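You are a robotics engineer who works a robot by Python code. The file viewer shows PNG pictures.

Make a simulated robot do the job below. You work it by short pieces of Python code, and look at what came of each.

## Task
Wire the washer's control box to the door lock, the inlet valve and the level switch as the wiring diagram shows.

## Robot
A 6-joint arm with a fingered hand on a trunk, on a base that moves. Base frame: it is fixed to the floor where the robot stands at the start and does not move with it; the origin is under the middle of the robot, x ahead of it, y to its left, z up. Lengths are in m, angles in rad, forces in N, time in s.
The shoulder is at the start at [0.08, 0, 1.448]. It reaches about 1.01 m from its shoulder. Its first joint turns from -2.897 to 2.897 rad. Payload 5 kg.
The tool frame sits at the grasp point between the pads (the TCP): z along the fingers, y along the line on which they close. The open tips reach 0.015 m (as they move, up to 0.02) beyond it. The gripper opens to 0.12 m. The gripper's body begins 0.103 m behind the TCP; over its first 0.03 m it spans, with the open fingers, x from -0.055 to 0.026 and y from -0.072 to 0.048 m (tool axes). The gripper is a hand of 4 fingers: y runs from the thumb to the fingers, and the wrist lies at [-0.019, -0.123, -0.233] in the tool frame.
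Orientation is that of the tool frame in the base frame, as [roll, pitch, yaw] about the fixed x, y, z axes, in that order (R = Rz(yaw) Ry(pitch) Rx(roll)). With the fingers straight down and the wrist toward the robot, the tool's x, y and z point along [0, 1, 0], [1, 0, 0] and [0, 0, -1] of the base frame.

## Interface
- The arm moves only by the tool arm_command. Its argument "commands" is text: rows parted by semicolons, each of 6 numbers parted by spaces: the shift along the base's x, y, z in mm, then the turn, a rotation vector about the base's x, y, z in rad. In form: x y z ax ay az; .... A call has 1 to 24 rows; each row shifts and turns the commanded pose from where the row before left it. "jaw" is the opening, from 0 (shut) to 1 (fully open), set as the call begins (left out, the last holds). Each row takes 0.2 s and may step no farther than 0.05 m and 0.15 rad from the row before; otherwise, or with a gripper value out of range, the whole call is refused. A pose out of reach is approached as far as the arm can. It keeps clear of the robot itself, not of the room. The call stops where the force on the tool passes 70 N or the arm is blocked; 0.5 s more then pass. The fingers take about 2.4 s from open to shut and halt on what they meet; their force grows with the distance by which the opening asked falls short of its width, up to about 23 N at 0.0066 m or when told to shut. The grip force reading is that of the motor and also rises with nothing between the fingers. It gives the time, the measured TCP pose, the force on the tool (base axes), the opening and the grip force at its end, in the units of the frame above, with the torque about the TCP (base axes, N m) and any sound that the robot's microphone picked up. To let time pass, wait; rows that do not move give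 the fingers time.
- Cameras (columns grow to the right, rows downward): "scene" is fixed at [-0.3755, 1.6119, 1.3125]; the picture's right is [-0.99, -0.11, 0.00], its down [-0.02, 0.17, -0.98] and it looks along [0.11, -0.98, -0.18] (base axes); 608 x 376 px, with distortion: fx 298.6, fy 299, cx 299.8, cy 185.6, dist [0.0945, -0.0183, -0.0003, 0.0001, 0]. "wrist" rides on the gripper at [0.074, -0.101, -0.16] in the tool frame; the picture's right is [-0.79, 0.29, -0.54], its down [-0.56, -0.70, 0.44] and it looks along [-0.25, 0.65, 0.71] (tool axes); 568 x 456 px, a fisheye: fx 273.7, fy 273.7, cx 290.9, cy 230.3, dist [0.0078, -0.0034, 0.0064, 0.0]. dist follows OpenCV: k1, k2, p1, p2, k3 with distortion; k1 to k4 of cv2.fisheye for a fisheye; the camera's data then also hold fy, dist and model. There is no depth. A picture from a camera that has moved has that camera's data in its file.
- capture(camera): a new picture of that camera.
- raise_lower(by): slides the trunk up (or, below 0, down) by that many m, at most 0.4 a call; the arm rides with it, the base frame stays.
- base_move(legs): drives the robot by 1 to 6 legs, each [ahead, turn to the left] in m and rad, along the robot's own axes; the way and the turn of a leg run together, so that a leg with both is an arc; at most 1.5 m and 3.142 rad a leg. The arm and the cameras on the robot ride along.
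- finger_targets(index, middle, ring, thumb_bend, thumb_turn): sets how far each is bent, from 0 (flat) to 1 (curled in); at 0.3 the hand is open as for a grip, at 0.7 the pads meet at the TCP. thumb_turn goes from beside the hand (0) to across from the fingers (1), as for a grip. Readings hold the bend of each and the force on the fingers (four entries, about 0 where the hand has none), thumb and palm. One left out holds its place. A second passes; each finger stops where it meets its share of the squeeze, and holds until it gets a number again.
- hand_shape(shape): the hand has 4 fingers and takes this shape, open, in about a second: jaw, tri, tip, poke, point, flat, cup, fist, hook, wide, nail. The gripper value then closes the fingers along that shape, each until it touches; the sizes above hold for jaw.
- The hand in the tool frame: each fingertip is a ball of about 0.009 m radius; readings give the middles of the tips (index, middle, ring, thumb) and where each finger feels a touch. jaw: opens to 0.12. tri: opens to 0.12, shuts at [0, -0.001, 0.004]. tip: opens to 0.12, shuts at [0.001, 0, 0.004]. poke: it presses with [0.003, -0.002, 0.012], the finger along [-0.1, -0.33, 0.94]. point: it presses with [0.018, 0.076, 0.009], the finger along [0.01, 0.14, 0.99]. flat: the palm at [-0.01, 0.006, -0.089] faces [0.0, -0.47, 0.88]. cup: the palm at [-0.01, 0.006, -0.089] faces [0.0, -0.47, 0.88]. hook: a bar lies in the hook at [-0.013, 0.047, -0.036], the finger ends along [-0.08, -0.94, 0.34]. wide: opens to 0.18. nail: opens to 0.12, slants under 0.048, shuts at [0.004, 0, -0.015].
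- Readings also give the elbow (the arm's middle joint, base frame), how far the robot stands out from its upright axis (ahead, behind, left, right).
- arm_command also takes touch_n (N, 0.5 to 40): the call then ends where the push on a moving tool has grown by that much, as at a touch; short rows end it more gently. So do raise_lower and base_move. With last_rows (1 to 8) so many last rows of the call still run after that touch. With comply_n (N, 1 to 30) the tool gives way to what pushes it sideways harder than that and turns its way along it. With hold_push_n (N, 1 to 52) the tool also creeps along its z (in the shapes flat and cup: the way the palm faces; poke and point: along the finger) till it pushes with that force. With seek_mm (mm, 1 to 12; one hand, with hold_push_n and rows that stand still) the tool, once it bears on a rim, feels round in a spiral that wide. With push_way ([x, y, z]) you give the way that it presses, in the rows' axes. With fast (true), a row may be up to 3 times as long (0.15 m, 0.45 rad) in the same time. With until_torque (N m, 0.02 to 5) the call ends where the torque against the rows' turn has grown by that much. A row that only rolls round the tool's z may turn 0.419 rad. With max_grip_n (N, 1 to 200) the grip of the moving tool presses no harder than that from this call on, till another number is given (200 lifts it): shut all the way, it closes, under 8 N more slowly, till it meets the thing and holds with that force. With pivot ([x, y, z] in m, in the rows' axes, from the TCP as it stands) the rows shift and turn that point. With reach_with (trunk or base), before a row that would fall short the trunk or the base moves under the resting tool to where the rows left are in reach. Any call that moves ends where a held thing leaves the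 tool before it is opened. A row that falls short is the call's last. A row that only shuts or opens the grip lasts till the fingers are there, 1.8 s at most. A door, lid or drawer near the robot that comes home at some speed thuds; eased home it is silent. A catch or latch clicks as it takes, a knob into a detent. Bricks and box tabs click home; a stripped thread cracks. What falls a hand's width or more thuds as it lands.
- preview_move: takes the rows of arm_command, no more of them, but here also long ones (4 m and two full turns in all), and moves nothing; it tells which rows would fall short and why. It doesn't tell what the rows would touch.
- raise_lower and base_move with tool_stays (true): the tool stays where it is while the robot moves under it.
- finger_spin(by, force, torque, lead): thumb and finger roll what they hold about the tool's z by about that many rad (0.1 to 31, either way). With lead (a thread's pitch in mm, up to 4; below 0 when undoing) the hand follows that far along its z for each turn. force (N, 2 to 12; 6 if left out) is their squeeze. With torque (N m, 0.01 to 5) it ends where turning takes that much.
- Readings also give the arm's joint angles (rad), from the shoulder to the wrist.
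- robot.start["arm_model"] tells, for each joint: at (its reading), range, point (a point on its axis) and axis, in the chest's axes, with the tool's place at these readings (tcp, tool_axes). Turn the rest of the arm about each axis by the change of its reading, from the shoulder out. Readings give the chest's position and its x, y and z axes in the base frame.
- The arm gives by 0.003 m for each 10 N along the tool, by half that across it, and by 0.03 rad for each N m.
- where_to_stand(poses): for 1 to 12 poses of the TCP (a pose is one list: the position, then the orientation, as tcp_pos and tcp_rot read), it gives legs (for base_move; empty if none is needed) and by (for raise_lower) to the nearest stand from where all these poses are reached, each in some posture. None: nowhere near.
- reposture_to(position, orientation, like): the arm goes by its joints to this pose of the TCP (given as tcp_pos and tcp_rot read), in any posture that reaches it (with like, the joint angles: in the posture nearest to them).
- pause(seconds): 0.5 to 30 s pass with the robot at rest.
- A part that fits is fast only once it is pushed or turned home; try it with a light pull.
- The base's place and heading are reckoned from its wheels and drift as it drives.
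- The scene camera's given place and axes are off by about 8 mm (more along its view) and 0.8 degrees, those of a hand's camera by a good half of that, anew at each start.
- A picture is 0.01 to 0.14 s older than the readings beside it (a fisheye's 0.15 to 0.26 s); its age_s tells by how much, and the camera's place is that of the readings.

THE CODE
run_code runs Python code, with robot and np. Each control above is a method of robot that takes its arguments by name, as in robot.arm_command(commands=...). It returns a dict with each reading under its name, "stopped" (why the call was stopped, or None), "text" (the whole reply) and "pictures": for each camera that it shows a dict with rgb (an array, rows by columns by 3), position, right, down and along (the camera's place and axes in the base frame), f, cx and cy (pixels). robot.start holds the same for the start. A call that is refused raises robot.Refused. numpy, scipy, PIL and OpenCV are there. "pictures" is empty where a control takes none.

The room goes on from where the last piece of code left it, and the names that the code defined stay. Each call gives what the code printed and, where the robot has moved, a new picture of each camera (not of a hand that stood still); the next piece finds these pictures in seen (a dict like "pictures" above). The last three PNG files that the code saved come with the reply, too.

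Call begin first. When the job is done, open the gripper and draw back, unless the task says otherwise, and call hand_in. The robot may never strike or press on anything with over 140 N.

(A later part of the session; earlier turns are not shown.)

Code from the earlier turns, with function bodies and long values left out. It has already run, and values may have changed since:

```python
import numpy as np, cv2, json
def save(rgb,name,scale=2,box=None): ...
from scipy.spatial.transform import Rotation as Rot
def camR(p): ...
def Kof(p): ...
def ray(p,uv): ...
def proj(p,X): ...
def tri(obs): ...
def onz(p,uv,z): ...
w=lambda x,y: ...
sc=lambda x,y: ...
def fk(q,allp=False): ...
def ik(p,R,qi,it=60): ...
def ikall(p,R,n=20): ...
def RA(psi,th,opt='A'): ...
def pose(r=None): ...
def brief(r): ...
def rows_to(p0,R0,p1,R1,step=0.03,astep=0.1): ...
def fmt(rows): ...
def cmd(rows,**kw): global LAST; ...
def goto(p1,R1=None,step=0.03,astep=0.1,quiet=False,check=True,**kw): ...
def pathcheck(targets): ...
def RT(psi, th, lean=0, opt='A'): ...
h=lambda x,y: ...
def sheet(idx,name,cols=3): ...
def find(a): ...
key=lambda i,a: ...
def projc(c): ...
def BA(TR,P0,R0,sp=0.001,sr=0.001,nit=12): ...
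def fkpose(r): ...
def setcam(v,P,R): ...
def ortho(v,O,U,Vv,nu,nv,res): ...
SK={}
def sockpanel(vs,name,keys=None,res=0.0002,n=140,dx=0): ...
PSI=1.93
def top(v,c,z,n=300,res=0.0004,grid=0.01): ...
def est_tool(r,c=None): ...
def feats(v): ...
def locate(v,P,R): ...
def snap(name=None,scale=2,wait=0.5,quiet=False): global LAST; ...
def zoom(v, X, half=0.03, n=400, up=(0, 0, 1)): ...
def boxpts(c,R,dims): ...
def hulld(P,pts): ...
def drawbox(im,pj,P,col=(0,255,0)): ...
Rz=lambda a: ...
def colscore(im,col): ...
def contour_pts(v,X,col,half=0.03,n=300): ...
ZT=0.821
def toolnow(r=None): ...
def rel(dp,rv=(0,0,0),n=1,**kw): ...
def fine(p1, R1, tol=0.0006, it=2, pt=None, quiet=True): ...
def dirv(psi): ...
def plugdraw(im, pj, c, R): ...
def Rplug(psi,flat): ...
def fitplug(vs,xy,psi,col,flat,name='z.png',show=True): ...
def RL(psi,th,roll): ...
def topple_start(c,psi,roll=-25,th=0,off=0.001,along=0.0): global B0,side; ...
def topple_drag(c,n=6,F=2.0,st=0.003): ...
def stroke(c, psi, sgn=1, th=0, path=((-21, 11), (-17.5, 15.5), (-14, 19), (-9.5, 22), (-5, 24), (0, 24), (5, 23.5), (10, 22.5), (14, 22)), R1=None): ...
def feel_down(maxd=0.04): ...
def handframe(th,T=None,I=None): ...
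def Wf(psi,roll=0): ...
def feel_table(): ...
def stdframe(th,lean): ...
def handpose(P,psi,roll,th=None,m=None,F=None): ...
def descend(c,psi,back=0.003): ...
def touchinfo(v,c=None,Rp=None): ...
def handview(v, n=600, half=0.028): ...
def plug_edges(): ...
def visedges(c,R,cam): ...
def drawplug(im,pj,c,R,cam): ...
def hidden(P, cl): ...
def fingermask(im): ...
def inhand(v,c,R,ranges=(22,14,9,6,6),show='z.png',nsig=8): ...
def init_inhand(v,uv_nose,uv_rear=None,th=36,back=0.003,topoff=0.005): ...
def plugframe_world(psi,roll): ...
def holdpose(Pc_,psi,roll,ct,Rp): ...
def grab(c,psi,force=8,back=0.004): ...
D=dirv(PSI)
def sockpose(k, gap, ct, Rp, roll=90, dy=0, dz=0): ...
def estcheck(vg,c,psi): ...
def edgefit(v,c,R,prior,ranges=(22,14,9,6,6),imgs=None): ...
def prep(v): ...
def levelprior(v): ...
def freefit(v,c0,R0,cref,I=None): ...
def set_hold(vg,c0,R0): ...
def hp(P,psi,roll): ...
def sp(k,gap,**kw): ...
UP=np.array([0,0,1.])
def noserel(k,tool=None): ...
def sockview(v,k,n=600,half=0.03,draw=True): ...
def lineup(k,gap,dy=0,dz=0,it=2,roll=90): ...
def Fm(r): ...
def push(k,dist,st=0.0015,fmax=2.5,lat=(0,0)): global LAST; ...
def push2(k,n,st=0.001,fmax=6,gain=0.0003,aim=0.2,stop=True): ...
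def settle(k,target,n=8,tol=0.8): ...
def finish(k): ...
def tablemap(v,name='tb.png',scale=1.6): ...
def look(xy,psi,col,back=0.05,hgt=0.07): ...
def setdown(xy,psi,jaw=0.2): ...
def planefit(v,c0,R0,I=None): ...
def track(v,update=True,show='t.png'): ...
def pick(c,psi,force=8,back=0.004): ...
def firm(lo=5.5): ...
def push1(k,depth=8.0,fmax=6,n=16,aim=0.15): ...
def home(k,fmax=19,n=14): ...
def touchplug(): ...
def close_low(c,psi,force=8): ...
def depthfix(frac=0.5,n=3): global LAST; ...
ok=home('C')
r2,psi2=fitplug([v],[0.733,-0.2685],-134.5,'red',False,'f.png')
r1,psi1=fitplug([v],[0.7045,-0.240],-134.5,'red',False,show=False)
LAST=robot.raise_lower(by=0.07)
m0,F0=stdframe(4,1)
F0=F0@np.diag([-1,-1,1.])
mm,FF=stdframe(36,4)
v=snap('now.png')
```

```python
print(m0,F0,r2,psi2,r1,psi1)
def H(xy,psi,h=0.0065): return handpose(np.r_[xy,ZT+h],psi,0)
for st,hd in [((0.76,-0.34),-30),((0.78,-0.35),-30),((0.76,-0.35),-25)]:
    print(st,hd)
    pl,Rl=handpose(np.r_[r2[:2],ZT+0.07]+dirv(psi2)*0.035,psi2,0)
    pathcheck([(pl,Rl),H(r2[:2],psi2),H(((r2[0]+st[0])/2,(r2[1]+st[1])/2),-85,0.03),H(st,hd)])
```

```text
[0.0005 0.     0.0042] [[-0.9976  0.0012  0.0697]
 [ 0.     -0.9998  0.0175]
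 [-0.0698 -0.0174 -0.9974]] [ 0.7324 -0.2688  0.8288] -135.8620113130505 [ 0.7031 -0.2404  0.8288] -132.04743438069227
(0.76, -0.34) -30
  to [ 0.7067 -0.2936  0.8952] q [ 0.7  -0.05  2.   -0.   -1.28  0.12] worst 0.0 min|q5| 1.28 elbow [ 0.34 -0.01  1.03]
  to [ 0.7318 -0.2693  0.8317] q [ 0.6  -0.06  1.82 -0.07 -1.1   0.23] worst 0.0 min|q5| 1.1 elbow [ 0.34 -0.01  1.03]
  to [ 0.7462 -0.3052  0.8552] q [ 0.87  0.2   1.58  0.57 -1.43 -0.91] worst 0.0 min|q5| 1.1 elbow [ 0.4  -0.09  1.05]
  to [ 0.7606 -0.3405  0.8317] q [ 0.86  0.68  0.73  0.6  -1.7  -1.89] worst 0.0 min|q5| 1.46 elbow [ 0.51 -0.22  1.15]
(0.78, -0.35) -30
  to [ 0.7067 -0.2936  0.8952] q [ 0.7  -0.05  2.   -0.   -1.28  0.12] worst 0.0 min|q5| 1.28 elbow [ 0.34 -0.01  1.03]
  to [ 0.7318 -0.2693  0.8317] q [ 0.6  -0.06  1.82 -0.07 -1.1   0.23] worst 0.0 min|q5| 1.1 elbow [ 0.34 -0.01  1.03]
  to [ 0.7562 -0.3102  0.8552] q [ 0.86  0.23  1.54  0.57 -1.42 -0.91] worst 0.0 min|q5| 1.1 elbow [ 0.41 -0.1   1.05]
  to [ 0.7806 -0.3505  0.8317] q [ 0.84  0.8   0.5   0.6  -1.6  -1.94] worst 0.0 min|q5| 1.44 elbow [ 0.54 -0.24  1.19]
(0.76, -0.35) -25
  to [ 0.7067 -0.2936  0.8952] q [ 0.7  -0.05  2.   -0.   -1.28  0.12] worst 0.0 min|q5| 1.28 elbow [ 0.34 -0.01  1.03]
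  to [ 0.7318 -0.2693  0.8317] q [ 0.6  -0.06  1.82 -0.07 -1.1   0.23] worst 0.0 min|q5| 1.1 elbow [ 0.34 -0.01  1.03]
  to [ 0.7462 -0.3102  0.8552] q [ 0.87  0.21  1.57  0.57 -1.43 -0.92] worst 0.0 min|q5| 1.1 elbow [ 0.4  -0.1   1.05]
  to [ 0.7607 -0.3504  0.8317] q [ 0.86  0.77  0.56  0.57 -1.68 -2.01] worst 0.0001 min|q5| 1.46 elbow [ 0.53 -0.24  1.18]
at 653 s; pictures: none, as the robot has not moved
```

```python
pl,Rl=handpose(np.r_[r2[:2],ZT+0.07]+dirv(psi2)*0.035,psi2,0)
cmd([np.zeros(6)],jaw=0.17)
goto(pl+[0,0,0.08],Rl,quiet=True)
c,psi=look(r2[:2],psi2,'red',back=-0.035)
print(c,psi)
```

```text
view 204 tool [ 0.7063 -0.2939  0.8941] (58, 0.4, array([ 0.2, -0. , -0.2,  0.3,  0.5,  0.8]))
plug red upright [   0.7324   -0.2683 -134.5377] res 1.05
[ 0.7324 -0.2683  0.8288] -134.53773175775137
at 657 s; pictures: scene, wrist, f.png
```

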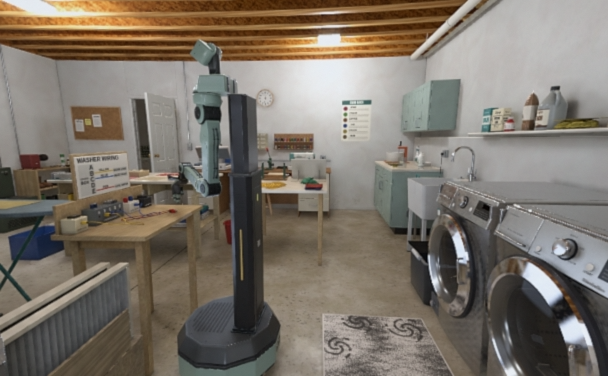

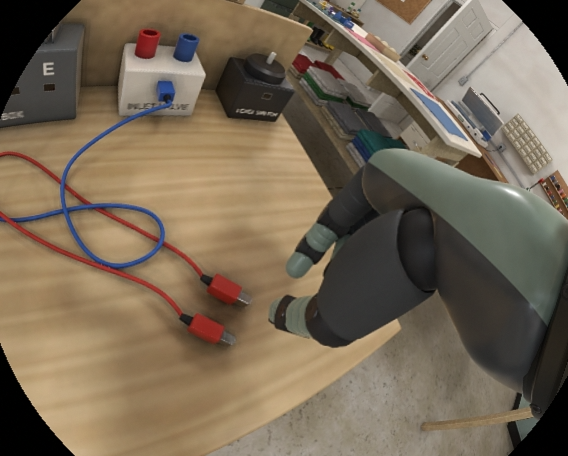

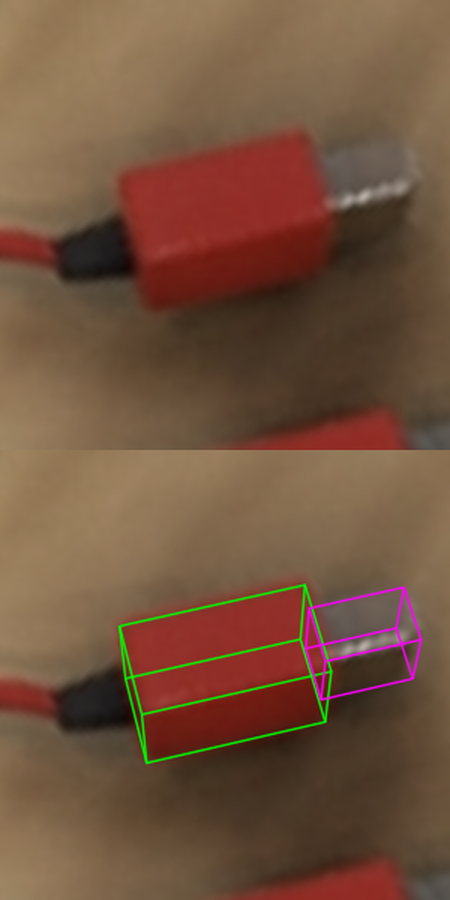

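```python
pick(c,psi,back=0.002)
```

```text
fine: view 206 err mm [-0.3 -0.2  0.5] ang [-0.002 -0.001  0.001]
fine: view 208 err mm [-0.6 -0.4  0.1] ang [ 0.003 -0.001 -0.005]
felt 7 [0.0, 0.0, 0.1, 0.0, 2.1, 0.1] [-0.37, 0.28, 1.98] [None, None, None, [0.0035, -0.025, 0.0149]] ball heights idx,thumb [10.7 10.6]
close-up fit [ 0.7324 -0.2682  0.829 ] -135.86884038315557 1.6797237097675737
pressed 0 [0.0, 0.1, 0.0, 0.0, 1.8, 0.0] [-0.4 -0.1  1.2]
gap 0.0093 gf 7.8 ff [8.1, 0.0, 0.0, 0.0, 8.5, 0.0] F [0.08, 0.02, 0.45] tips [0.0013, 0.0142, 0.0052] [0.0003, -0.0148, 0.0029]
   touch 0 [0.0017, 0.0085, 0.0056] height 9.4 ball 9.9
   touch 3 [0.0008, -0.0065, 0.0036] height 11.1 ball 11.6
hold c [-2.9  0.7  6.6] d [-0.997  0.042 -0.067] n [-0.041 -0.999 -0.02 ] grip at [-4.  -0.4 -2.3] bias [  1.4 -10.   -6.2] res 1.1 1.2
track: nose moved (plug axes) [0.1 0.1 0. ] turn deg [ 0.2 -0.2  0.4] res 1.3 116 tips [0.0013, 0.0142, 0.0052] [0.001, -0.014, 0.003] ff 7.6
touches in plug frame [array([-4.5, -6.3, -1.4]), array([-4.7,  8.2, -2.9])] [7.6, 0.1, 0.0, 0.0, 7.5, 0.0]
at 673 s; pictures: scene, wrist, z.png, i.png, t.png
```

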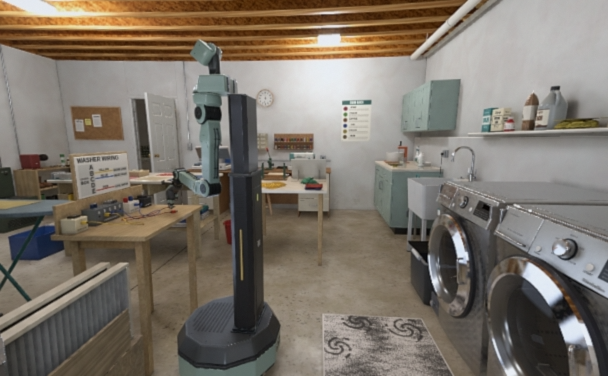

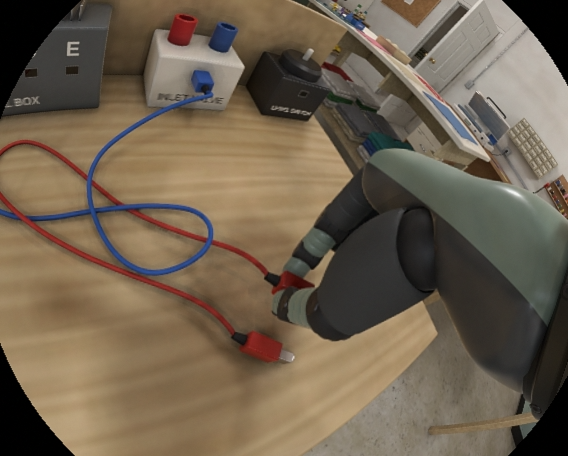

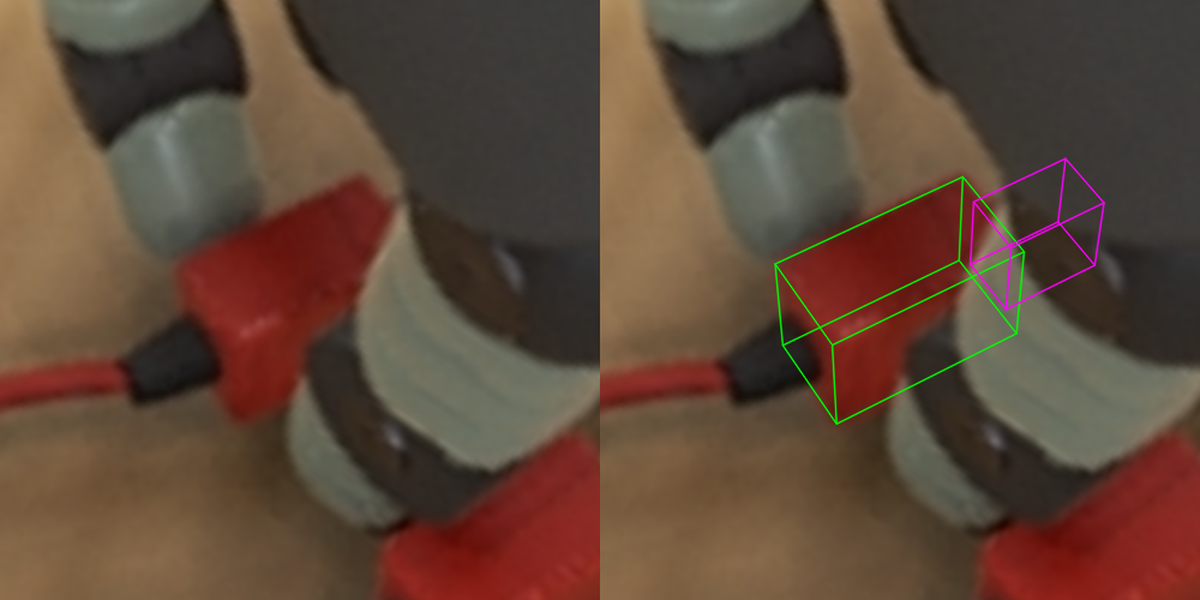

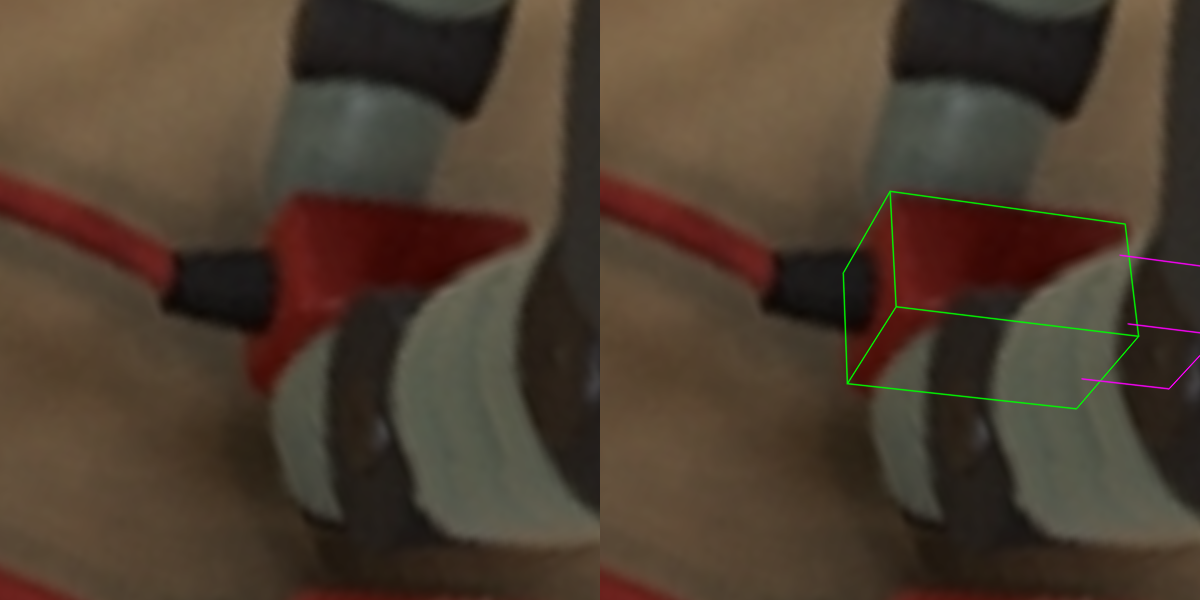

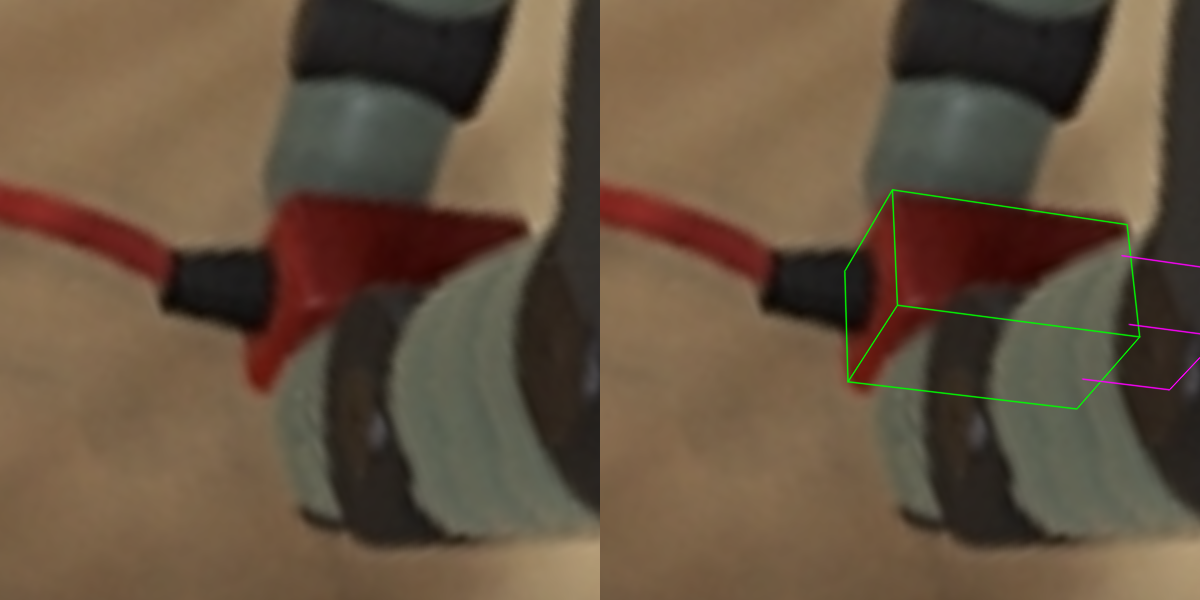

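```python
tg=[hp((0.745,-0.305,ZT+0.035),-85,0),hp((0.775,-0.345,ZT+0.03),-28,0),hp((0.775,-0.345,ZT+0.008),-28,0)]
pathcheck(tg)
for p_,R_ in tg[:2]:
    goto(p_,R_,quiet=True,step=0.015,astep=0.07)
    print(LAST['finger forces'],LAST['force'])
v=snap();track(v,update=False)
```

```text
to [ 0.744  -0.3025  0.8627] q [ 0.86  0.18  1.63  0.55 -1.43 -0.86] worst 0.0 min|q5| 1.18 elbow [ 0.4  -0.09  1.05]
  to [ 0.7724 -0.3445  0.8577] q [ 0.85  0.69  0.8   0.61 -1.75 -1.85] worst 0.0 min|q5| 1.46 elbow [ 0.52 -0.22  1.15]
  to [ 0.7724 -0.3445  0.8357] q [ 0.85  0.71  0.69  0.6  -1.68 -1.9 ] worst 0.0 min|q5| 1.68 elbow [ 0.52 -0.22  1.16]
[7.7, 0.0, 0.0, 0.0, 7.6, 0.0] [-1.2, -0.1, 0.2]
[7.7, 0.1, 0.0, 0.0, 7.8, 0.0] [0.0, 0.5, 0.2]
view 212 tool [ 0.7737 -0.3447  0.8583] (207, 0.19, array([-0.3,  0.3, -0.3,  0.4, -0.2, -0.1]))
track: nose moved (plug axes) [-0.4  0.7  0.6] turn deg [ 0.7 -1.   1.7] res 1.1 117 tips [0.0013, 0.0142, 0.0052] [0.001, -0.014, 0.003] ff 7.7
at 680 s; pictures: scene, wrist, t.png
```

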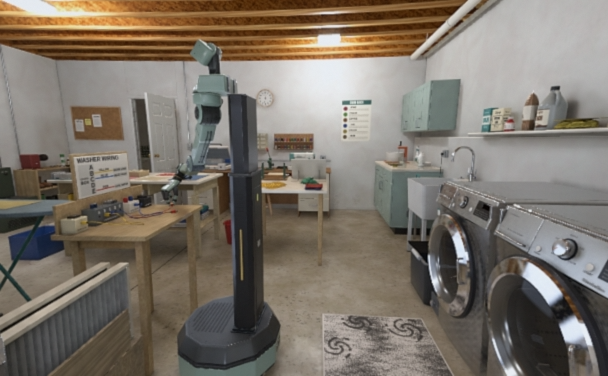

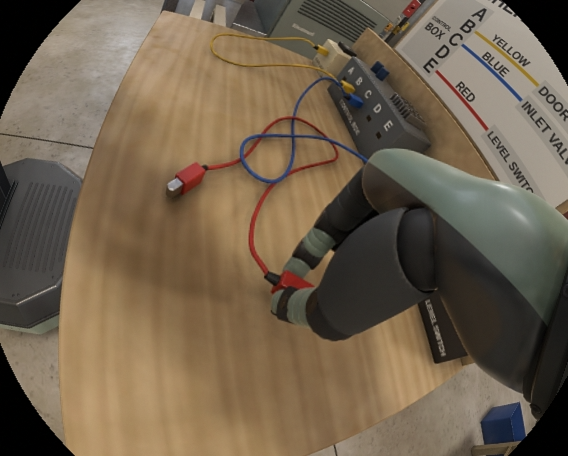

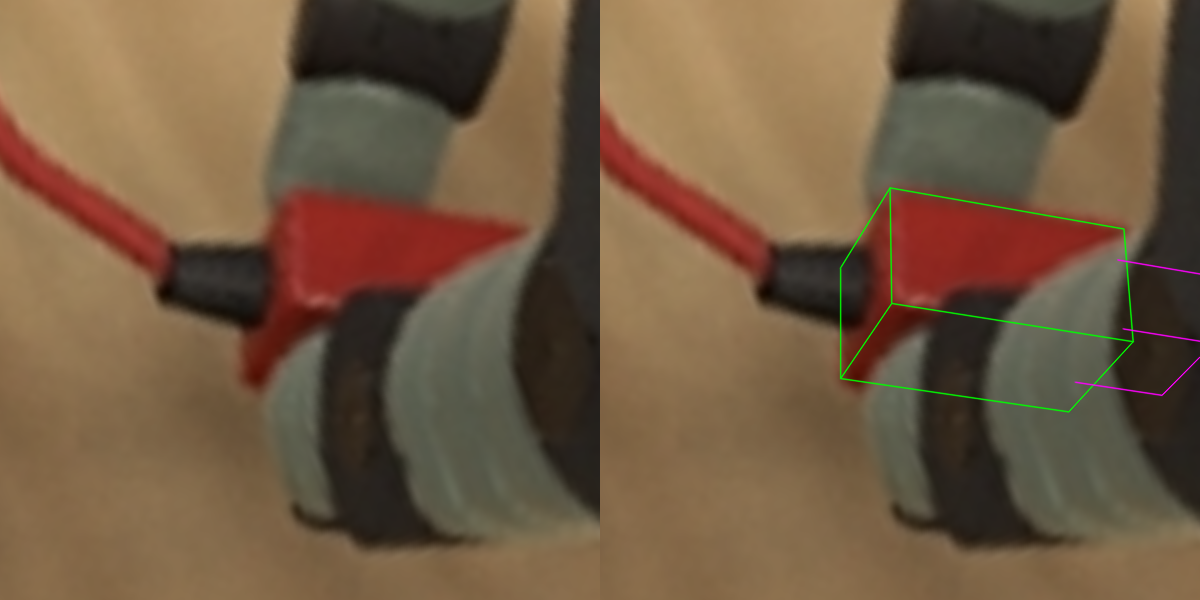

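```python
setdown((0.775,-0.345),-28,jaw=0.2)
pl,Rl=handpose(np.r_[0.775,-0.345,ZT+0.08]+dirv(-28)*0.025,-28,0)
pathcheck([(pl,Rl)])
v=snap('now')
```

```text
plug centre over table 8.0 [0.09, 0.2, 0.78]
  to [ 0.7977 -0.3572  0.9052] q [ 0.83  0.8   0.73  0.61 -1.8  -1.83] worst 0.0 min|q5| 1.8 elbow [ 0.54 -0.24  1.19]
view 214 tool [ 0.7713 -0.3445  0.8752] (215, 0.2, array([ 0.6,  0.7, -0.2, -0.4, -0.4, -0.7]))
at 688 s; pictures: scene, wrist, now.png
```

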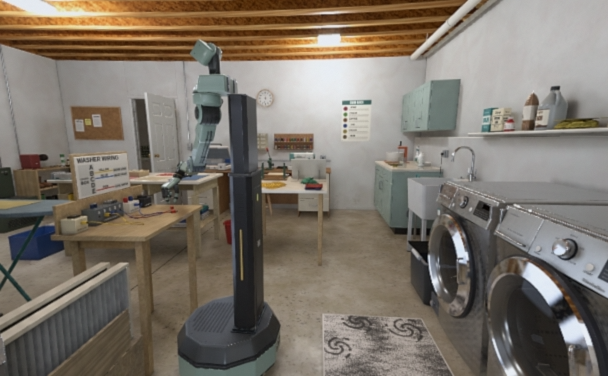

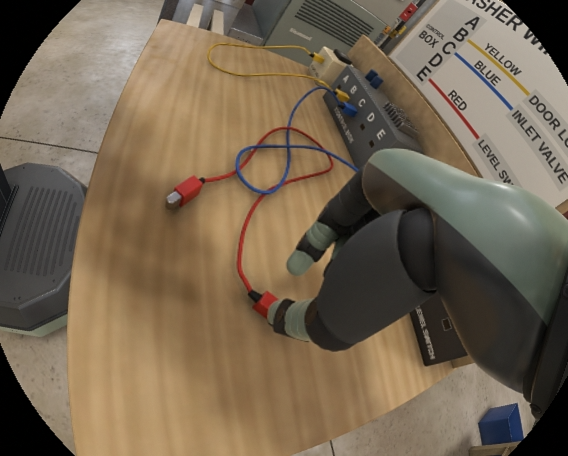

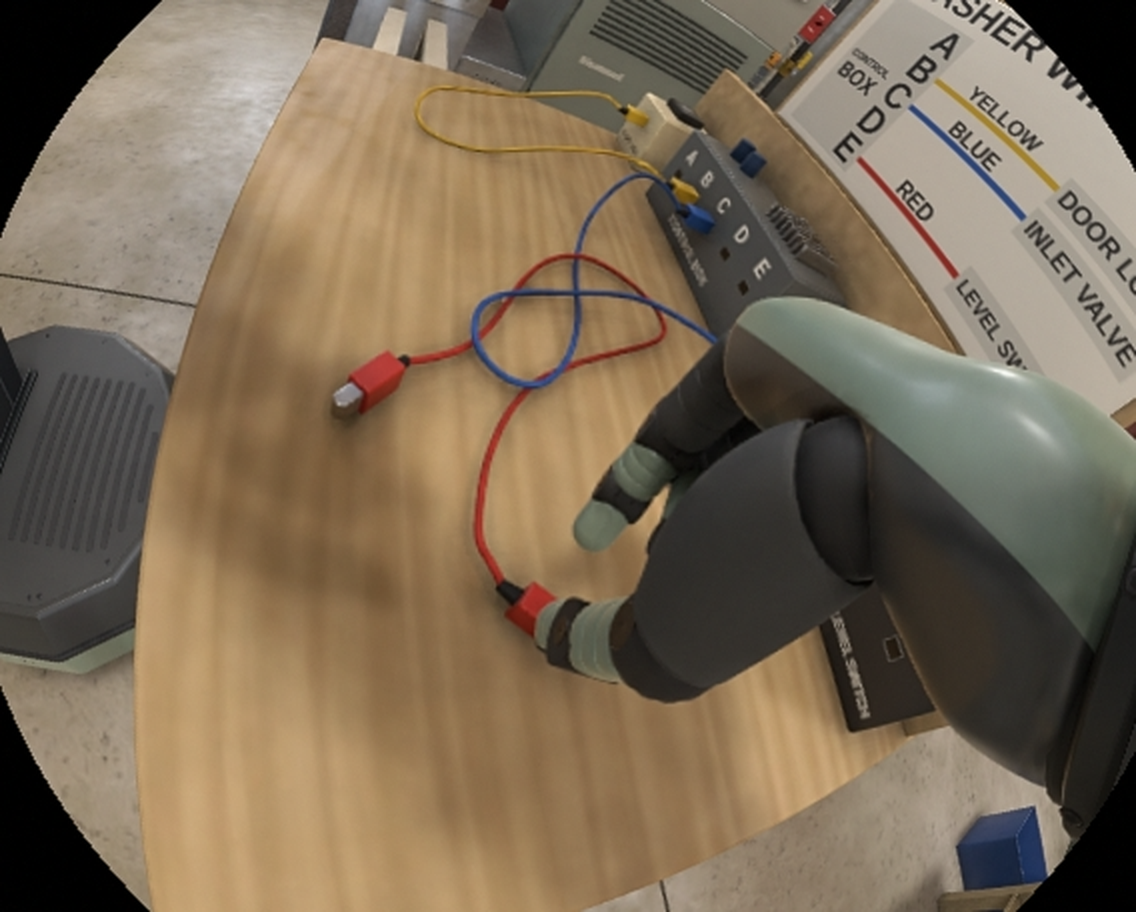

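```python
m0,F0=stdframe(36,4)
xy=np.array([0.775,-0.345])
pl,Rl=handpose(np.r_[xy,ZT+0.07]-dirv(-28)*0.05,-28,0)
tg=[((0.77,-0.34,0.93),RA(140,4)),((0.77,-0.34,0.94),RA(80,5)),((0.76,-0.33,0.94),RA(20,20)),(pl+[0,0,0.03],Rl),(pl,Rl)]
pathcheck(tg+[handpose(np.r_[xy,ZT+0.011],-28,0)])
print(np.degrees(Rot.from_matrix(pose()[1]@RA(152,4).T).as_rotvec()))
```

```text
to [ 0.77 -0.34  0.93] q [ 0.86  0.6   1.18  0.66 -1.89 -1.53] worst 0.0001 min|q5| 1.81 elbow [ 0.5  -0.2   1.13]
  to [ 0.77 -0.34  0.94] q [ 0.84  0.28  1.72  0.44 -1.52 -0.56] worst 0.0 min|q5| 1.52 elbow [ 0.43 -0.11  1.06]
  to [ 0.76 -0.33  0.94] q [ 0.69  0.07  1.95 -0.07 -1.3   0.64] worst 0.0 min|q5| 1.3 elbow [ 0.38 -0.04  1.04]
  to [ 0.7284 -0.32    0.9241] q [ 0.37 -0.05  1.91 -0.79 -1.36  1.85] worst 0.0 min|q5| 1.22 elbow [ 0.34 -0.01  1.03]
  to [ 0.7284 -0.32    0.8941] q [ 0.37 -0.06  1.83 -0.81 -1.3   1.92] worst 0.0 min|q5| 1.3 elbow [ 0.34 -0.01  1.03]
  to [ 0.7726 -0.3435  0.8351] q [ 0.38  0.06  1.52 -0.85 -1.16  2.05] worst 0.0001 min|q5| 1.16 elbow [ 0.39 -0.02  1.04]
[ 0.7136 -0.9062 -1.9552]
at 688 s; pictures: none, as the robot has not moved
```

```python
for p_,R_ in tg[:-1]: goto(p_,R_,quiet=True)
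c,psi=look(xy,-28,'red',back=0.05)
print(c,psi,LAST['chest position'])
```

```text
view 215 tool [ 0.7289 -0.3188  0.893 ] (159, 0.47, array([-0.2,  0.1, -0.2,  1.6,  0.2,  1.2]))
plug red upright [  0.7745  -0.348  -40.2722] res 1.23
[ 0.7745 -0.348   0.8288] -40.27215376170255 [0.2462, -0.0019, 1.4419]
at 698 s; pictures: scene, wrist, f.png
```

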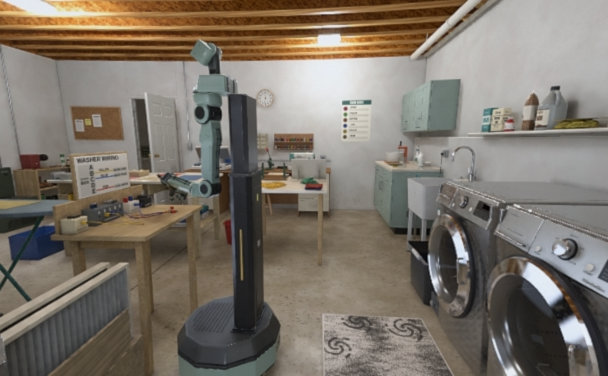

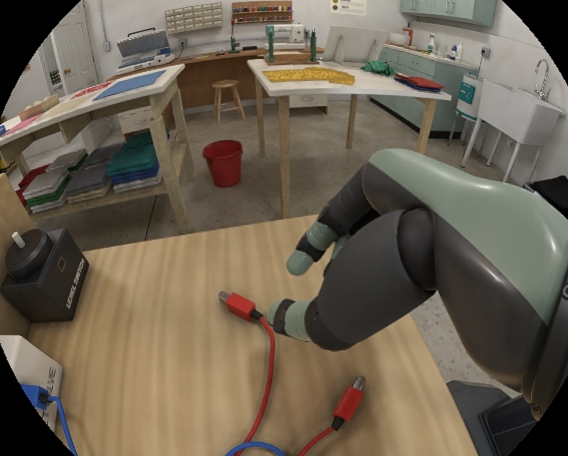

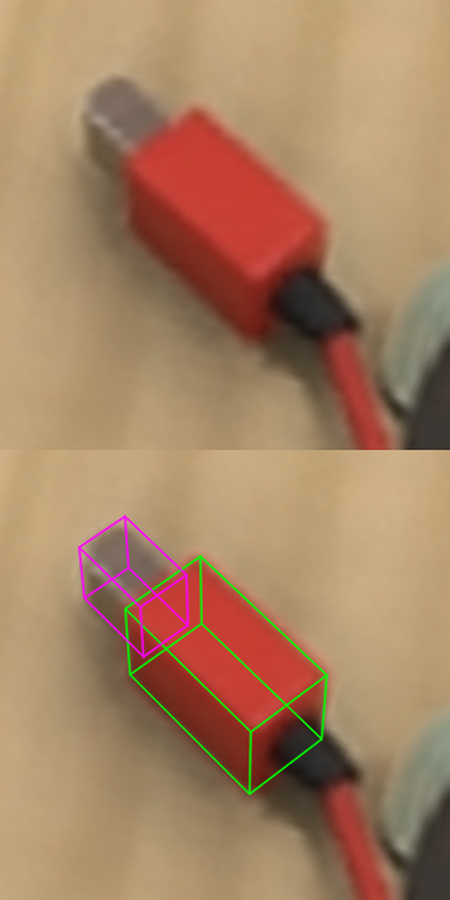

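```python
pathcheck([handpose(np.r_[c[:2],ZT+0.07]-dirv(psi)*0.04,psi,0),handpose(np.r_[c[:2],ZT+0.011],psi,0)])
print(robot.start['arm_model'] if False else '')
def pc2(tg,dz):
    global LAST
    L=LAST;L2=dict(L);cp=list(L['chest position']);cp[2]+=dz;L2['chest position']=cp;LAST=L2
    try: pathcheck([pose()]+tg)
    finally: LAST=L
for dz in (-0.12,-0.17,-0.2):
    print(dz)
    pc2([handpose((0.80,-0.36,0.89),-10,0),handpose((0.85,-0.38,0.89),2,45),handpose(SK['level']-D*0.055+[0,0,0.014],PSI,90),handpose(SK['level']-D*0.012,PSI,90)],dz)
```

```text
to [ 0.742  -0.3201  0.8941] q [ 0.29  0.06  1.7  -0.9  -1.51  2.12] worst 0.0001 min|q5| 1.33 elbow [ 0.39 -0.02  1.04]
  to [ 0.7725 -0.346   0.8351] q [ 0.33  0.16  1.4  -0.91 -1.36  2.25] worst 0.0001 min|q5| 1.36 elbow [ 0.42 -0.03  1.05]

-0.12
  to [ 0.7293 -0.3188  0.8933] q [ 0.36  0.02  2.11 -0.77 -1.57  1.66] worst 0.0 min|q5| 1.57 elbow [ 0.37 -0.02  0.92]
  to [ 0.7972 -0.3593  0.8931] q [ 0.52  0.11  1.99 -0.48 -1.3   1.35] worst 0.0 min|q5| 1.3 elbow [ 0.4  -0.04  0.92]
  to [ 0.8472 -0.3821  0.8923] q [ 0.83  0.51  1.54  0.35 -1.69  1.21] worst 0.0 min|q5| 1.34 elbow [ 0.48 -0.17  0.98]
  to [ 0.9184 -0.4014  0.8843] q [ 0.91  0.98  0.43  0.8  -1.67  1.21] worst 0.0362 min|q5| 1.56 elbow [ 0.55 -0.29  1.13]
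  to [ 0.9614 -0.3999  0.8703] q [ 0.86  0.97  0.43  0.79 -1.63  1.24] worst 0.0636 min|q5| 1.63 elbow [ 0.56 -0.27  1.13]
-0.17
  to [ 0.7293 -0.3188  0.8933] q [ 0.36  0.09  2.2  -0.78 -1.68  1.55] worst 0.0 min|q5| 1.68 elbow [ 0.4  -0.03  0.87]
  to [ 0.7972 -0.3593  0.8931] q [ 0.52  0.17  2.08 -0.47 -1.43  1.28] worst 0.0 min|q5| 1.43 elbow [ 0.42 -0.06  0.88]
  to [ 0.8472 -0.3821  0.8923] q [ 0.83  0.56  1.61  0.36 -1.8   1.25] worst 0.0 min|q5| 1.47 elbow [ 0.49 -0.19  0.95]
  to [ 0.9184 -0.4014  0.8843] q [ 0.91  1.17  0.14  0.81 -1.61  1.14] worst 0.0245 min|q5| 1.57 elbow [ 0.57 -0.31  1.15]
  to [ 0.9614 -0.3999  0.8703] q [ 0.86  1.16  0.14  0.81 -1.56  1.17] worst 0.051 min|q5| 1.56 elbow [ 0.58 -0.3   1.15]
-0.2
  to [ 0.7293 -0.3188  0.8933] q [ 0.36  0.14  2.24 -0.79 -1.75  1.48] worst 0.0 min|q5| 1.75 elbow [ 0.41 -0.04  0.84]
  to [ 0.7972 -0.3593  0.8931] q [ 0.52  0.22  2.12 -0.46 -1.51  1.24] worst 0.0 min|q5| 1.51 elbow [ 0.44 -0.06  0.85]
  to [ 0.8472 -0.3821  0.8923] q [ 0.83  0.59  1.64  0.36 -1.87  1.28] worst 0.0 min|q5| 1.55 elbow [ 0.5  -0.2   0.93]
  to [ 0.9184 -0.4014  0.8843] q [ 0.91  1.14  0.3   0.83 -1.69  1.23] worst 0.0092 min|q5| 1.69 elbow [ 0.56 -0.31  1.11]
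  to [ 0.9614 -0.3999  0.8703] q [ 0.86  1.04  0.5   0.82 -1.72  1.34] worst 0.036 min|q5| 1.71 elbow [ 0.57 -0.28  1.07]
at 698 s; pictures: none, as the robot has not moved
```

```python
for dz in (-0.25,-0.3,-0.35,-0.4):
    print(dz)
    pc2([handpose((0.80,-0.36,0.89),-10,0),handpose((0.85,-0.38,0.89),2,45),handpose(SK['level']-D*0.055+[0,0,0.014],PSI,90),handpose(SK['level']-D*0.016,PSI,90)],dz)
print(robot.start['arm_model'])
p_,R_=handpose(SK['level']-D*0.012,PSI,90)
print(robot.where_to_stand(poses=[list(p_)+list(Rot.from_matrix(R_).as_euler('xyz'))])['text'])
```

```text
-0.25
  to [ 0.7293 -0.3188  0.8933] q [ 0.36  0.23  2.31 -0.81 -1.86  1.36] worst 0.0 min|q5| 1.86 elbow [ 0.45 -0.05  0.8 ]
  to [ 0.7972 -0.3593  0.8931] q [ 0.52  0.3   2.18 -0.46 -1.65  1.17] worst 0.0001 min|q5| 1.65 elbow [ 0.46 -0.08  0.82]
  to [ 0.8472 -0.3821  0.8923] q [ 0.83  0.67  1.68  0.38 -1.97  1.32] worst 0.0 min|q5| 1.69 elbow [ 0.51 -0.21  0.9 ]
  to [ 0.9184 -0.4014  0.8843] q [ 0.91  1.13  0.45  0.85 -1.79  1.34] worst 0.0001 min|q5| 1.79 elbow [ 0.56 -0.31  1.05]
  to [ 0.9574 -0.4001  0.8703] q [ 0.87  1.25  0.16  0.83 -1.64  1.24] worst 0.0281 min|q5| 1.64 elbow [ 0.58 -0.31  1.1 ]
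-0.3
  to [ 0.7293 -0.3188  0.8933] q [ 0.36  0.35  2.35 -0.86 -1.97  1.24] worst 0.0 min|q5| 1.97 elbow [ 0.49 -0.06  0.77]
  to [ 0.7972 -0.3593  0.8931] q [ 0.52  0.41  2.22 -0.47 -1.77  1.11] worst 0.0001 min|q5| 1.77 elbow [ 0.5  -0.1   0.78]
  to [ 0.8472 -0.3821  0.8923] q [ 0.83  0.75  1.71  0.4  -2.01  1.36] worst 0.0227 min|q5| 1.82 elbow [ 0.53 -0.23  0.87]
  to [ 0.9184 -0.4014  0.8843] q [ 0.91  1.12  0.61  0.88 -1.89  1.46] worst 0.0224 min|q5| 1.89 elbow [ 0.56 -0.3   1.  ]
  to [ 0.9574 -0.4001  0.8703] q [ 0.87  1.32  0.14  0.84 -1.68  1.28] worst 0.0137 min|q5| 1.67 elbow [ 0.59 -0.31  1.08]
-0.35
  to [ 0.7293 -0.3188  0.8933] q [ 0.36  0.48  2.37 -0.91 -2.01  1.11] worst 0.0224 min|q5| 2.01 elbow [ 0.53 -0.08  0.75]
  to [ 0.7972 -0.3593  0.8931] q [ 0.52  0.52  2.24 -0.49 -1.9   1.04] worst 0.0181 min|q5| 1.9 elbow [ 0.53 -0.12  0.76]
  to [ 0.8472 -0.3821  0.8923] q [ 0.84  0.84  1.71  0.42 -2.01  1.41] worst 0.0614 min|q5| 1.94 elbow [ 0.55 -0.25  0.85]
  to [ 0.9184 -0.4014  0.8843] q [ 0.91  1.15  0.7   0.92 -1.96  1.56] worst 0.057 min|q5| 1.96 elbow [ 0.56 -0.31  0.96]
  to [ 0.9574 -0.4001  0.8703] q [ 0.87  1.37  0.19  0.85 -1.74  1.35] worst 0.0023 min|q5| 1.74 elbow [ 0.59 -0.31  1.05]
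-0.4
  to [ 0.7293 -0.3188  0.8933] q [ 0.36  0.62  2.38 -0.99 -2.01  0.97] worst 0.0566 min|q5| 2.01 elbow [ 0.58 -0.1   0.73]
  to [ 0.7972 -0.3593  0.8931] q [ 0.52  0.65  2.25 -0.52 -2.01  0.98] worst 0.0535 min|q5| 2.01 elbow [ 0.57 -0.14  0.74]
  to [ 0.8472 -0.3821  0.8923] q [ 0.84  0.94  1.71  0.45 -2.01  1.45] worst 0.1006 min|q5| 2.01 elbow [ 0.56 -0.26  0.83]
  to [ 0.9184 -0.4014  0.8843] q [ 0.91  1.21  0.73  0.95 -2.01  1.64] worst 0.0887 min|q5| 2.01 elbow [ 0.57 -0.31  0.93]
  to [ 0.9574 -0.4001  0.8703] q [ 0.87  1.38  0.32  0.88 -1.83  1.46] worst 0.0001 min|q5| 1.83 elbow [ 0.59 -0.31  1.  ]
{'at': [0.88785, 0.4955, 0.0, 2.02004, 0.54175, -2.0094, -0.52587], 'range': [[-2.86234, 2.86234], [-1.15192, 2.16421], [0.0, 0.0], [0.03491, 2.56563], [-2.86234, 2.86234], [-2.00713, 2.00713], [-3.00197, 3.00197]], 'point': [[0.0799, 0.0002, 0.1051], [0.0799, 0.0002, 0.0001], [0.1166, -0.0449, -0.1074], [0.2236, -0.1765, -0.3396], [0.2836, -0.2502, -0.2741], [0.369, -0.3552, -0.0868], [0.4112, -0.3552, -0.1427]], 'axis': [[0.0001, -0.0001, -1.0], [-0.7757, -0.6311, 0.0], [0.0, 0.0, 0.0], [-0.7757, -0.6311, 0.0], [0.3697, -0.4543, 0.8105], [-0.4009, -0.8649, -0.302], [0.6019, -0.0001, -0.7986]], 'slides': [False, False, False, False, False, False, False], 'tcp': [0.492, -0.3358, -0.3198], 'tool_axes': [[0.0001, 1.0, -0.0001], [1.0, -0.0001, 0.0], [0.0, -0.0001, -1.0]]}
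legs: [[0.0, -1.25], [0.2372, 0.0], [0.0, 1.25]]
by: -0.2
at 698 s; pictures: scene, wrist
```

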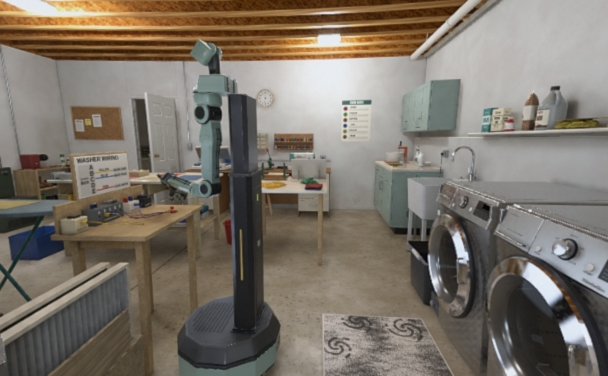

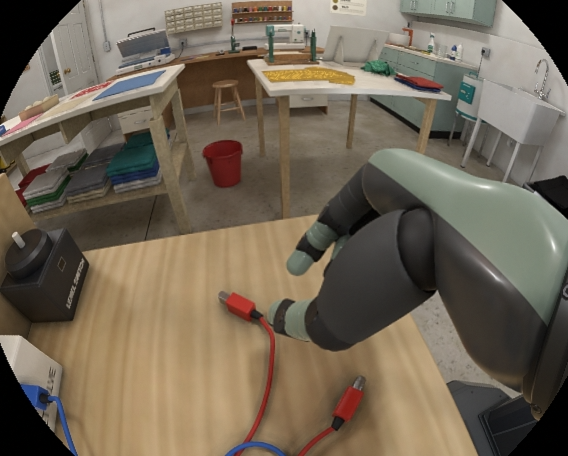

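```python
r2s=c.copy();psi2s=psi
tg=[((0.76,-0.32,0.96),RA(20,15)),((0.80,-0.28,0.99),RA(70,0))]
pathcheck(tg)
for p_,R_ in tg: goto(p_,R_,quiet=True)
v=snap('now'); tablemap(v)
```

```text
to [ 0.76 -0.32  0.96] q [ 0.62  0.1   2.   -0.17 -1.43  0.65] worst 0.0 min|q5| 1.26 elbow [ 0.39 -0.05  1.04]
  to [ 0.8  -0.28  0.99] q [ 0.62  0.24  1.95  0.17 -1.57 -0.22] worst 0.0 min|q5| 1.43 elbow [ 0.44 -0.08  1.06]
view 216 tool [ 0.799  -0.2798  0.9892] (169, 0.25, array([-0.4,  0.4, -0.2, -0.8, -0.1,  0.7]))
at 703 s; pictures: scene, wrist, now.png, tb.png
```

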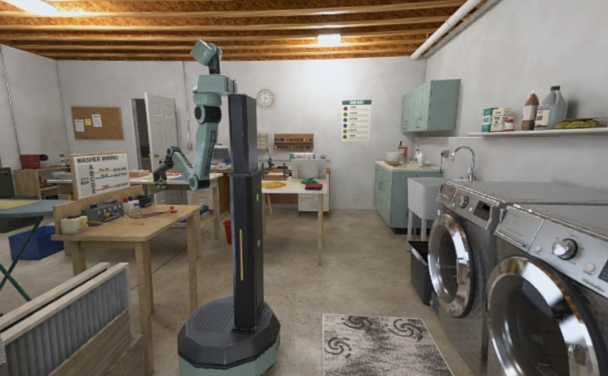

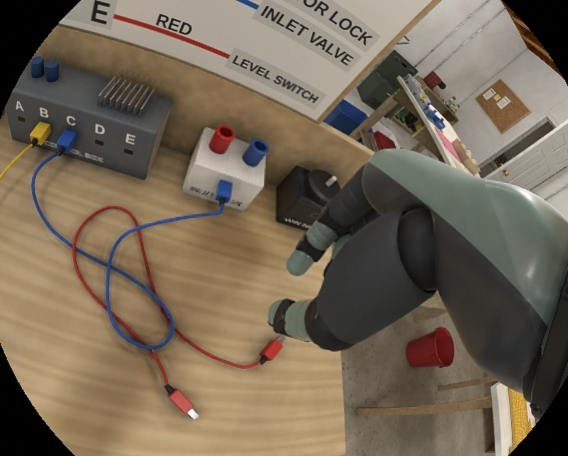

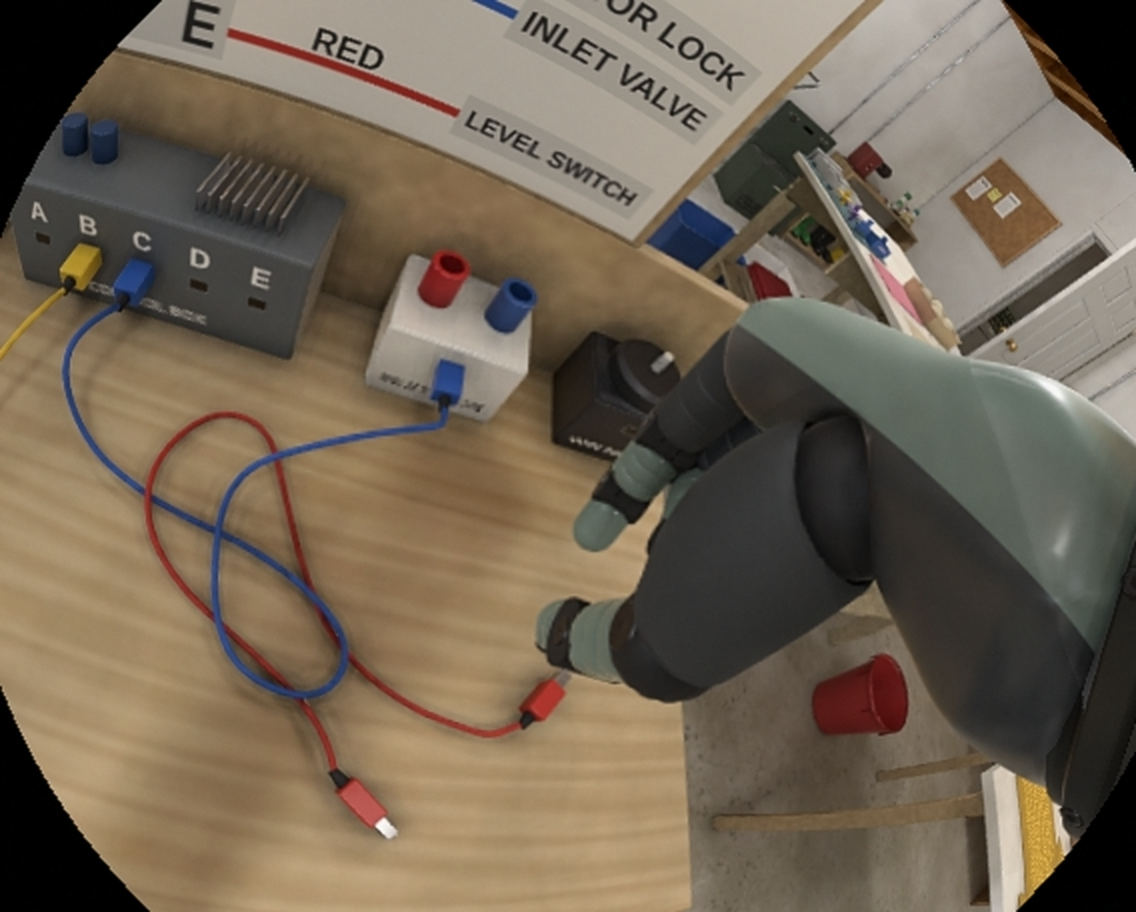

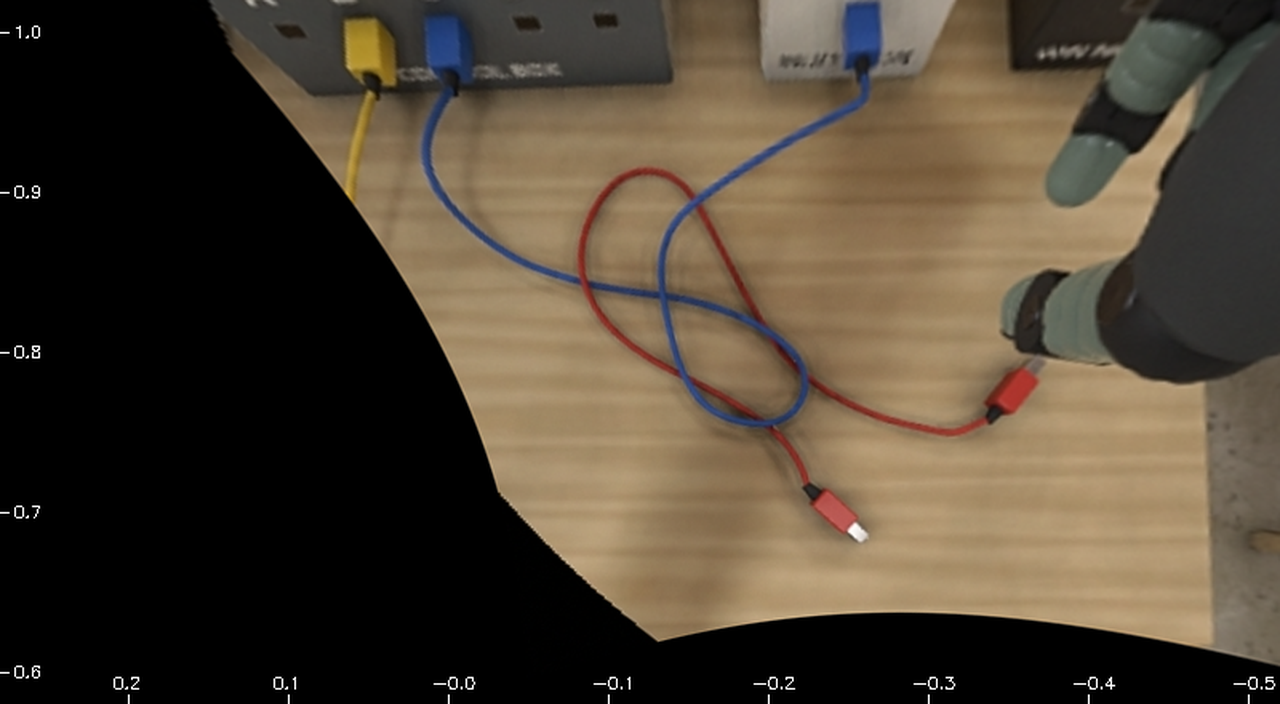

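```python
mI,FI=stdframe(36,4)
mR,FR=stdframe(4,1);FR=FR@np.diag([-1,-1,1.])
def HR(xy,psi,h=0.011): return handpose(np.r_[xy,ZT+h],psi,0,m=mR,F=FR)
def HI(xy,psi,h=0.011): return handpose(np.r_[xy,ZT+h],psi,0,m=mI,F=FI)
for st in [(0.72,-0.17),(0.73,-0.18)]:
    print(st)
    pathcheck([HR(r1[:2]+dirv(-134)[:2]*0.035,-134,0.07),HR(r1[:2],-134),HR((0.70,-0.195),-90,0.03),HR(st,-22),HR(st,-22,0.1),(np.r_[st,0.94],RA(80,5)),(np.r_[st,0.94],RA(20,20)),HI(np.array(st)-dirv(-35)[:2]*0.04,-35,0.07),HI(st,-35),handpose((0.82,-0.13,0.89),2,45,m=mI,F=FI),handpose(SK['E']-D*0.055+[0,0,0.014],PSI,90,m=mI,F=FI),handpose(SK['E']-D*0.016,PSI,90,m=mI,F=FI)])
```

```text
(0.72, -0.17)
  to [ 0.6782 -0.2661  0.8952] q [ 0.71 -0.14  2.09  0.02 -1.28  0.08] worst 0.0 min|q5| 1.28 elbow [0.31 0.01 1.03]
  to [ 0.7025 -0.2409  0.8362] q [ 0.6  -0.16  1.93 -0.06 -1.11  0.2 ] worst 0.0 min|q5| 1.11 elbow [0.3  0.01 1.04]
  to [ 0.6999 -0.1958  0.8552] q [ 0.75 -0.1   1.93  0.49 -1.37 -0.71] worst 0.0 min|q5| 1.11 elbow [ 0.33 -0.    1.03]
  to [ 0.7207 -0.1704  0.8362] q [ 0.67  0.26  1.44  0.65 -1.9  -1.68] worst 0.0 min|q5| 1.41 elbow [ 0.44 -0.09  1.06]
  to [ 0.7207 -0.1704  0.9252] q [ 0.67  0.29  1.66  0.73 -2.01 -1.5 ] worst 0.036 min|q5| 1.92 elbow [ 0.45 -0.1   1.06]
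  to [ 0.72 -0.17  0.94] q [ 0.61 -0.07  2.16  0.32 -1.52 -0.33] worst 0.0195 min|q5| 1.52 elbow [ 0.34 -0.01  1.03]
  to [ 0.72 -0.17  0.94] q [ 0.32 -0.21  2.24 -0.31 -1.37  0.97] worst 0.0 min|q5| 1.32 elbow [0.28 0.01 1.04]
  to [ 0.685  -0.1452  0.8941] q [-0.17 -0.16  1.92 -0.95 -1.81  2.33] worst 0.0 min|q5| 1.36 elbow [ 0.3  -0.01  1.04]
  to [ 0.7178 -0.1682  0.8351] q [-0.09 -0.08  1.68 -0.92 -1.64  2.42] worst 0.0 min|q5| 1.64 elbow [ 0.33 -0.    1.03]
  to [ 0.8172 -0.1321  0.8923] q [ 0.44  0.    1.89  0.19 -1.44  1.52] worst 0.0 min|q5| 1.4 elbow [ 0.36 -0.02  1.04]
  to [ 0.9084 -0.1153  0.8843] q [ 0.58  0.37  1.14  0.87 -1.5   1.5 ] worst 0.0 min|q5| 1.45 elbow [ 0.48 -0.1   1.08]
  to [ 0.9474 -0.114   0.8703] q [ 0.54  0.49  0.91  0.88 -1.39  1.44] worst 0.0001 min|q5| 1.39 elbow [ 0.52 -0.12  1.1 ]
(0.73, -0.18)
  to [ 0.6782 -0.2661  0.8952] q [ 0.71 -0.14  2.09  0.02 -1.28  0.08] worst 0.0 min|q5| 1.28 elbow [0.31 0.01 1.03]
  to [ 0.7025 -0.2409  0.8362] q [ 0.6  -0.16  1.93 -0.06 -1.11  0.2 ] worst 0.0 min|q5| 1.11 elbow [0.3  0.01 1.04]
  to [ 0.6999 -0.1958  0.8552] q [ 0.75 -0.1   1.93  0.49 -1.37 -0.71] worst 0.0 min|q5| 1.11 elbow [ 0.33 -0.    1.03]
  to [ 0.7307 -0.1804  0.8362] q [ 0.67  0.3   1.39  0.65 -1.89 -1.69] worst 0.0 min|q5| 1.41 elbow [ 0.45 -0.1   1.07]
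  to [ 0.7307 -0.1804  0.9252] q [ 0.67  0.33  1.61  0.72 -2.01 -1.52] worst 0.0317 min|q5| 1.91 elbow [ 0.46 -0.11  1.07]
  to [ 0.73 -0.18  0.94] q [ 0.62 -0.04  2.13  0.33 -1.52 -0.33] worst 0.0156 min|q5| 1.52 elbow [ 0.35 -0.02  1.04]
  to [ 0.73 -0.18  0.94] q [ 0.34 -0.18  2.21 -0.3  -1.37  0.95] worst 0.0 min|q5| 1.33 elbow [0.29 0.01 1.04]
  to [ 0.695  -0.1552  0.8941] q [-0.14 -0.14  1.9  -0.94 -1.78  2.31] worst 0.0 min|q5| 1.36 elbow [ 0.31 -0.    1.03]
  to [ 0.7278 -0.1782  0.8351] q [-0.06 -0.06  1.65 -0.92 -1.62  2.4 ] worst 0.0 min|q5| 1.62 elbow [ 0.34 -0.    1.03]
  to [ 0.8172 -0.1321  0.8923] q [ 0.44  0.    1.89  0.19 -1.44  1.52] worst 0.0 min|q5| 1.4 elbow [ 0.36 -0.02  1.04]
  to [ 0.9084 -0.1153  0.8843] q [ 0.58  0.37  1.14  0.87 -1.5   1.5 ] worst 0.0 min|q5| 1.45 elbow [ 0.48 -0.1   1.08]
  to [ 0.9474 -0.114   0.8703] q [ 0.54  0.49  0.91  0.88 -1.39  1.44] worst 0.0001 min|q5| 1.39 elbow [ 0.52 -0.12  1.1 ]
at 703 s; pictures: none, as the robot has not moved
```

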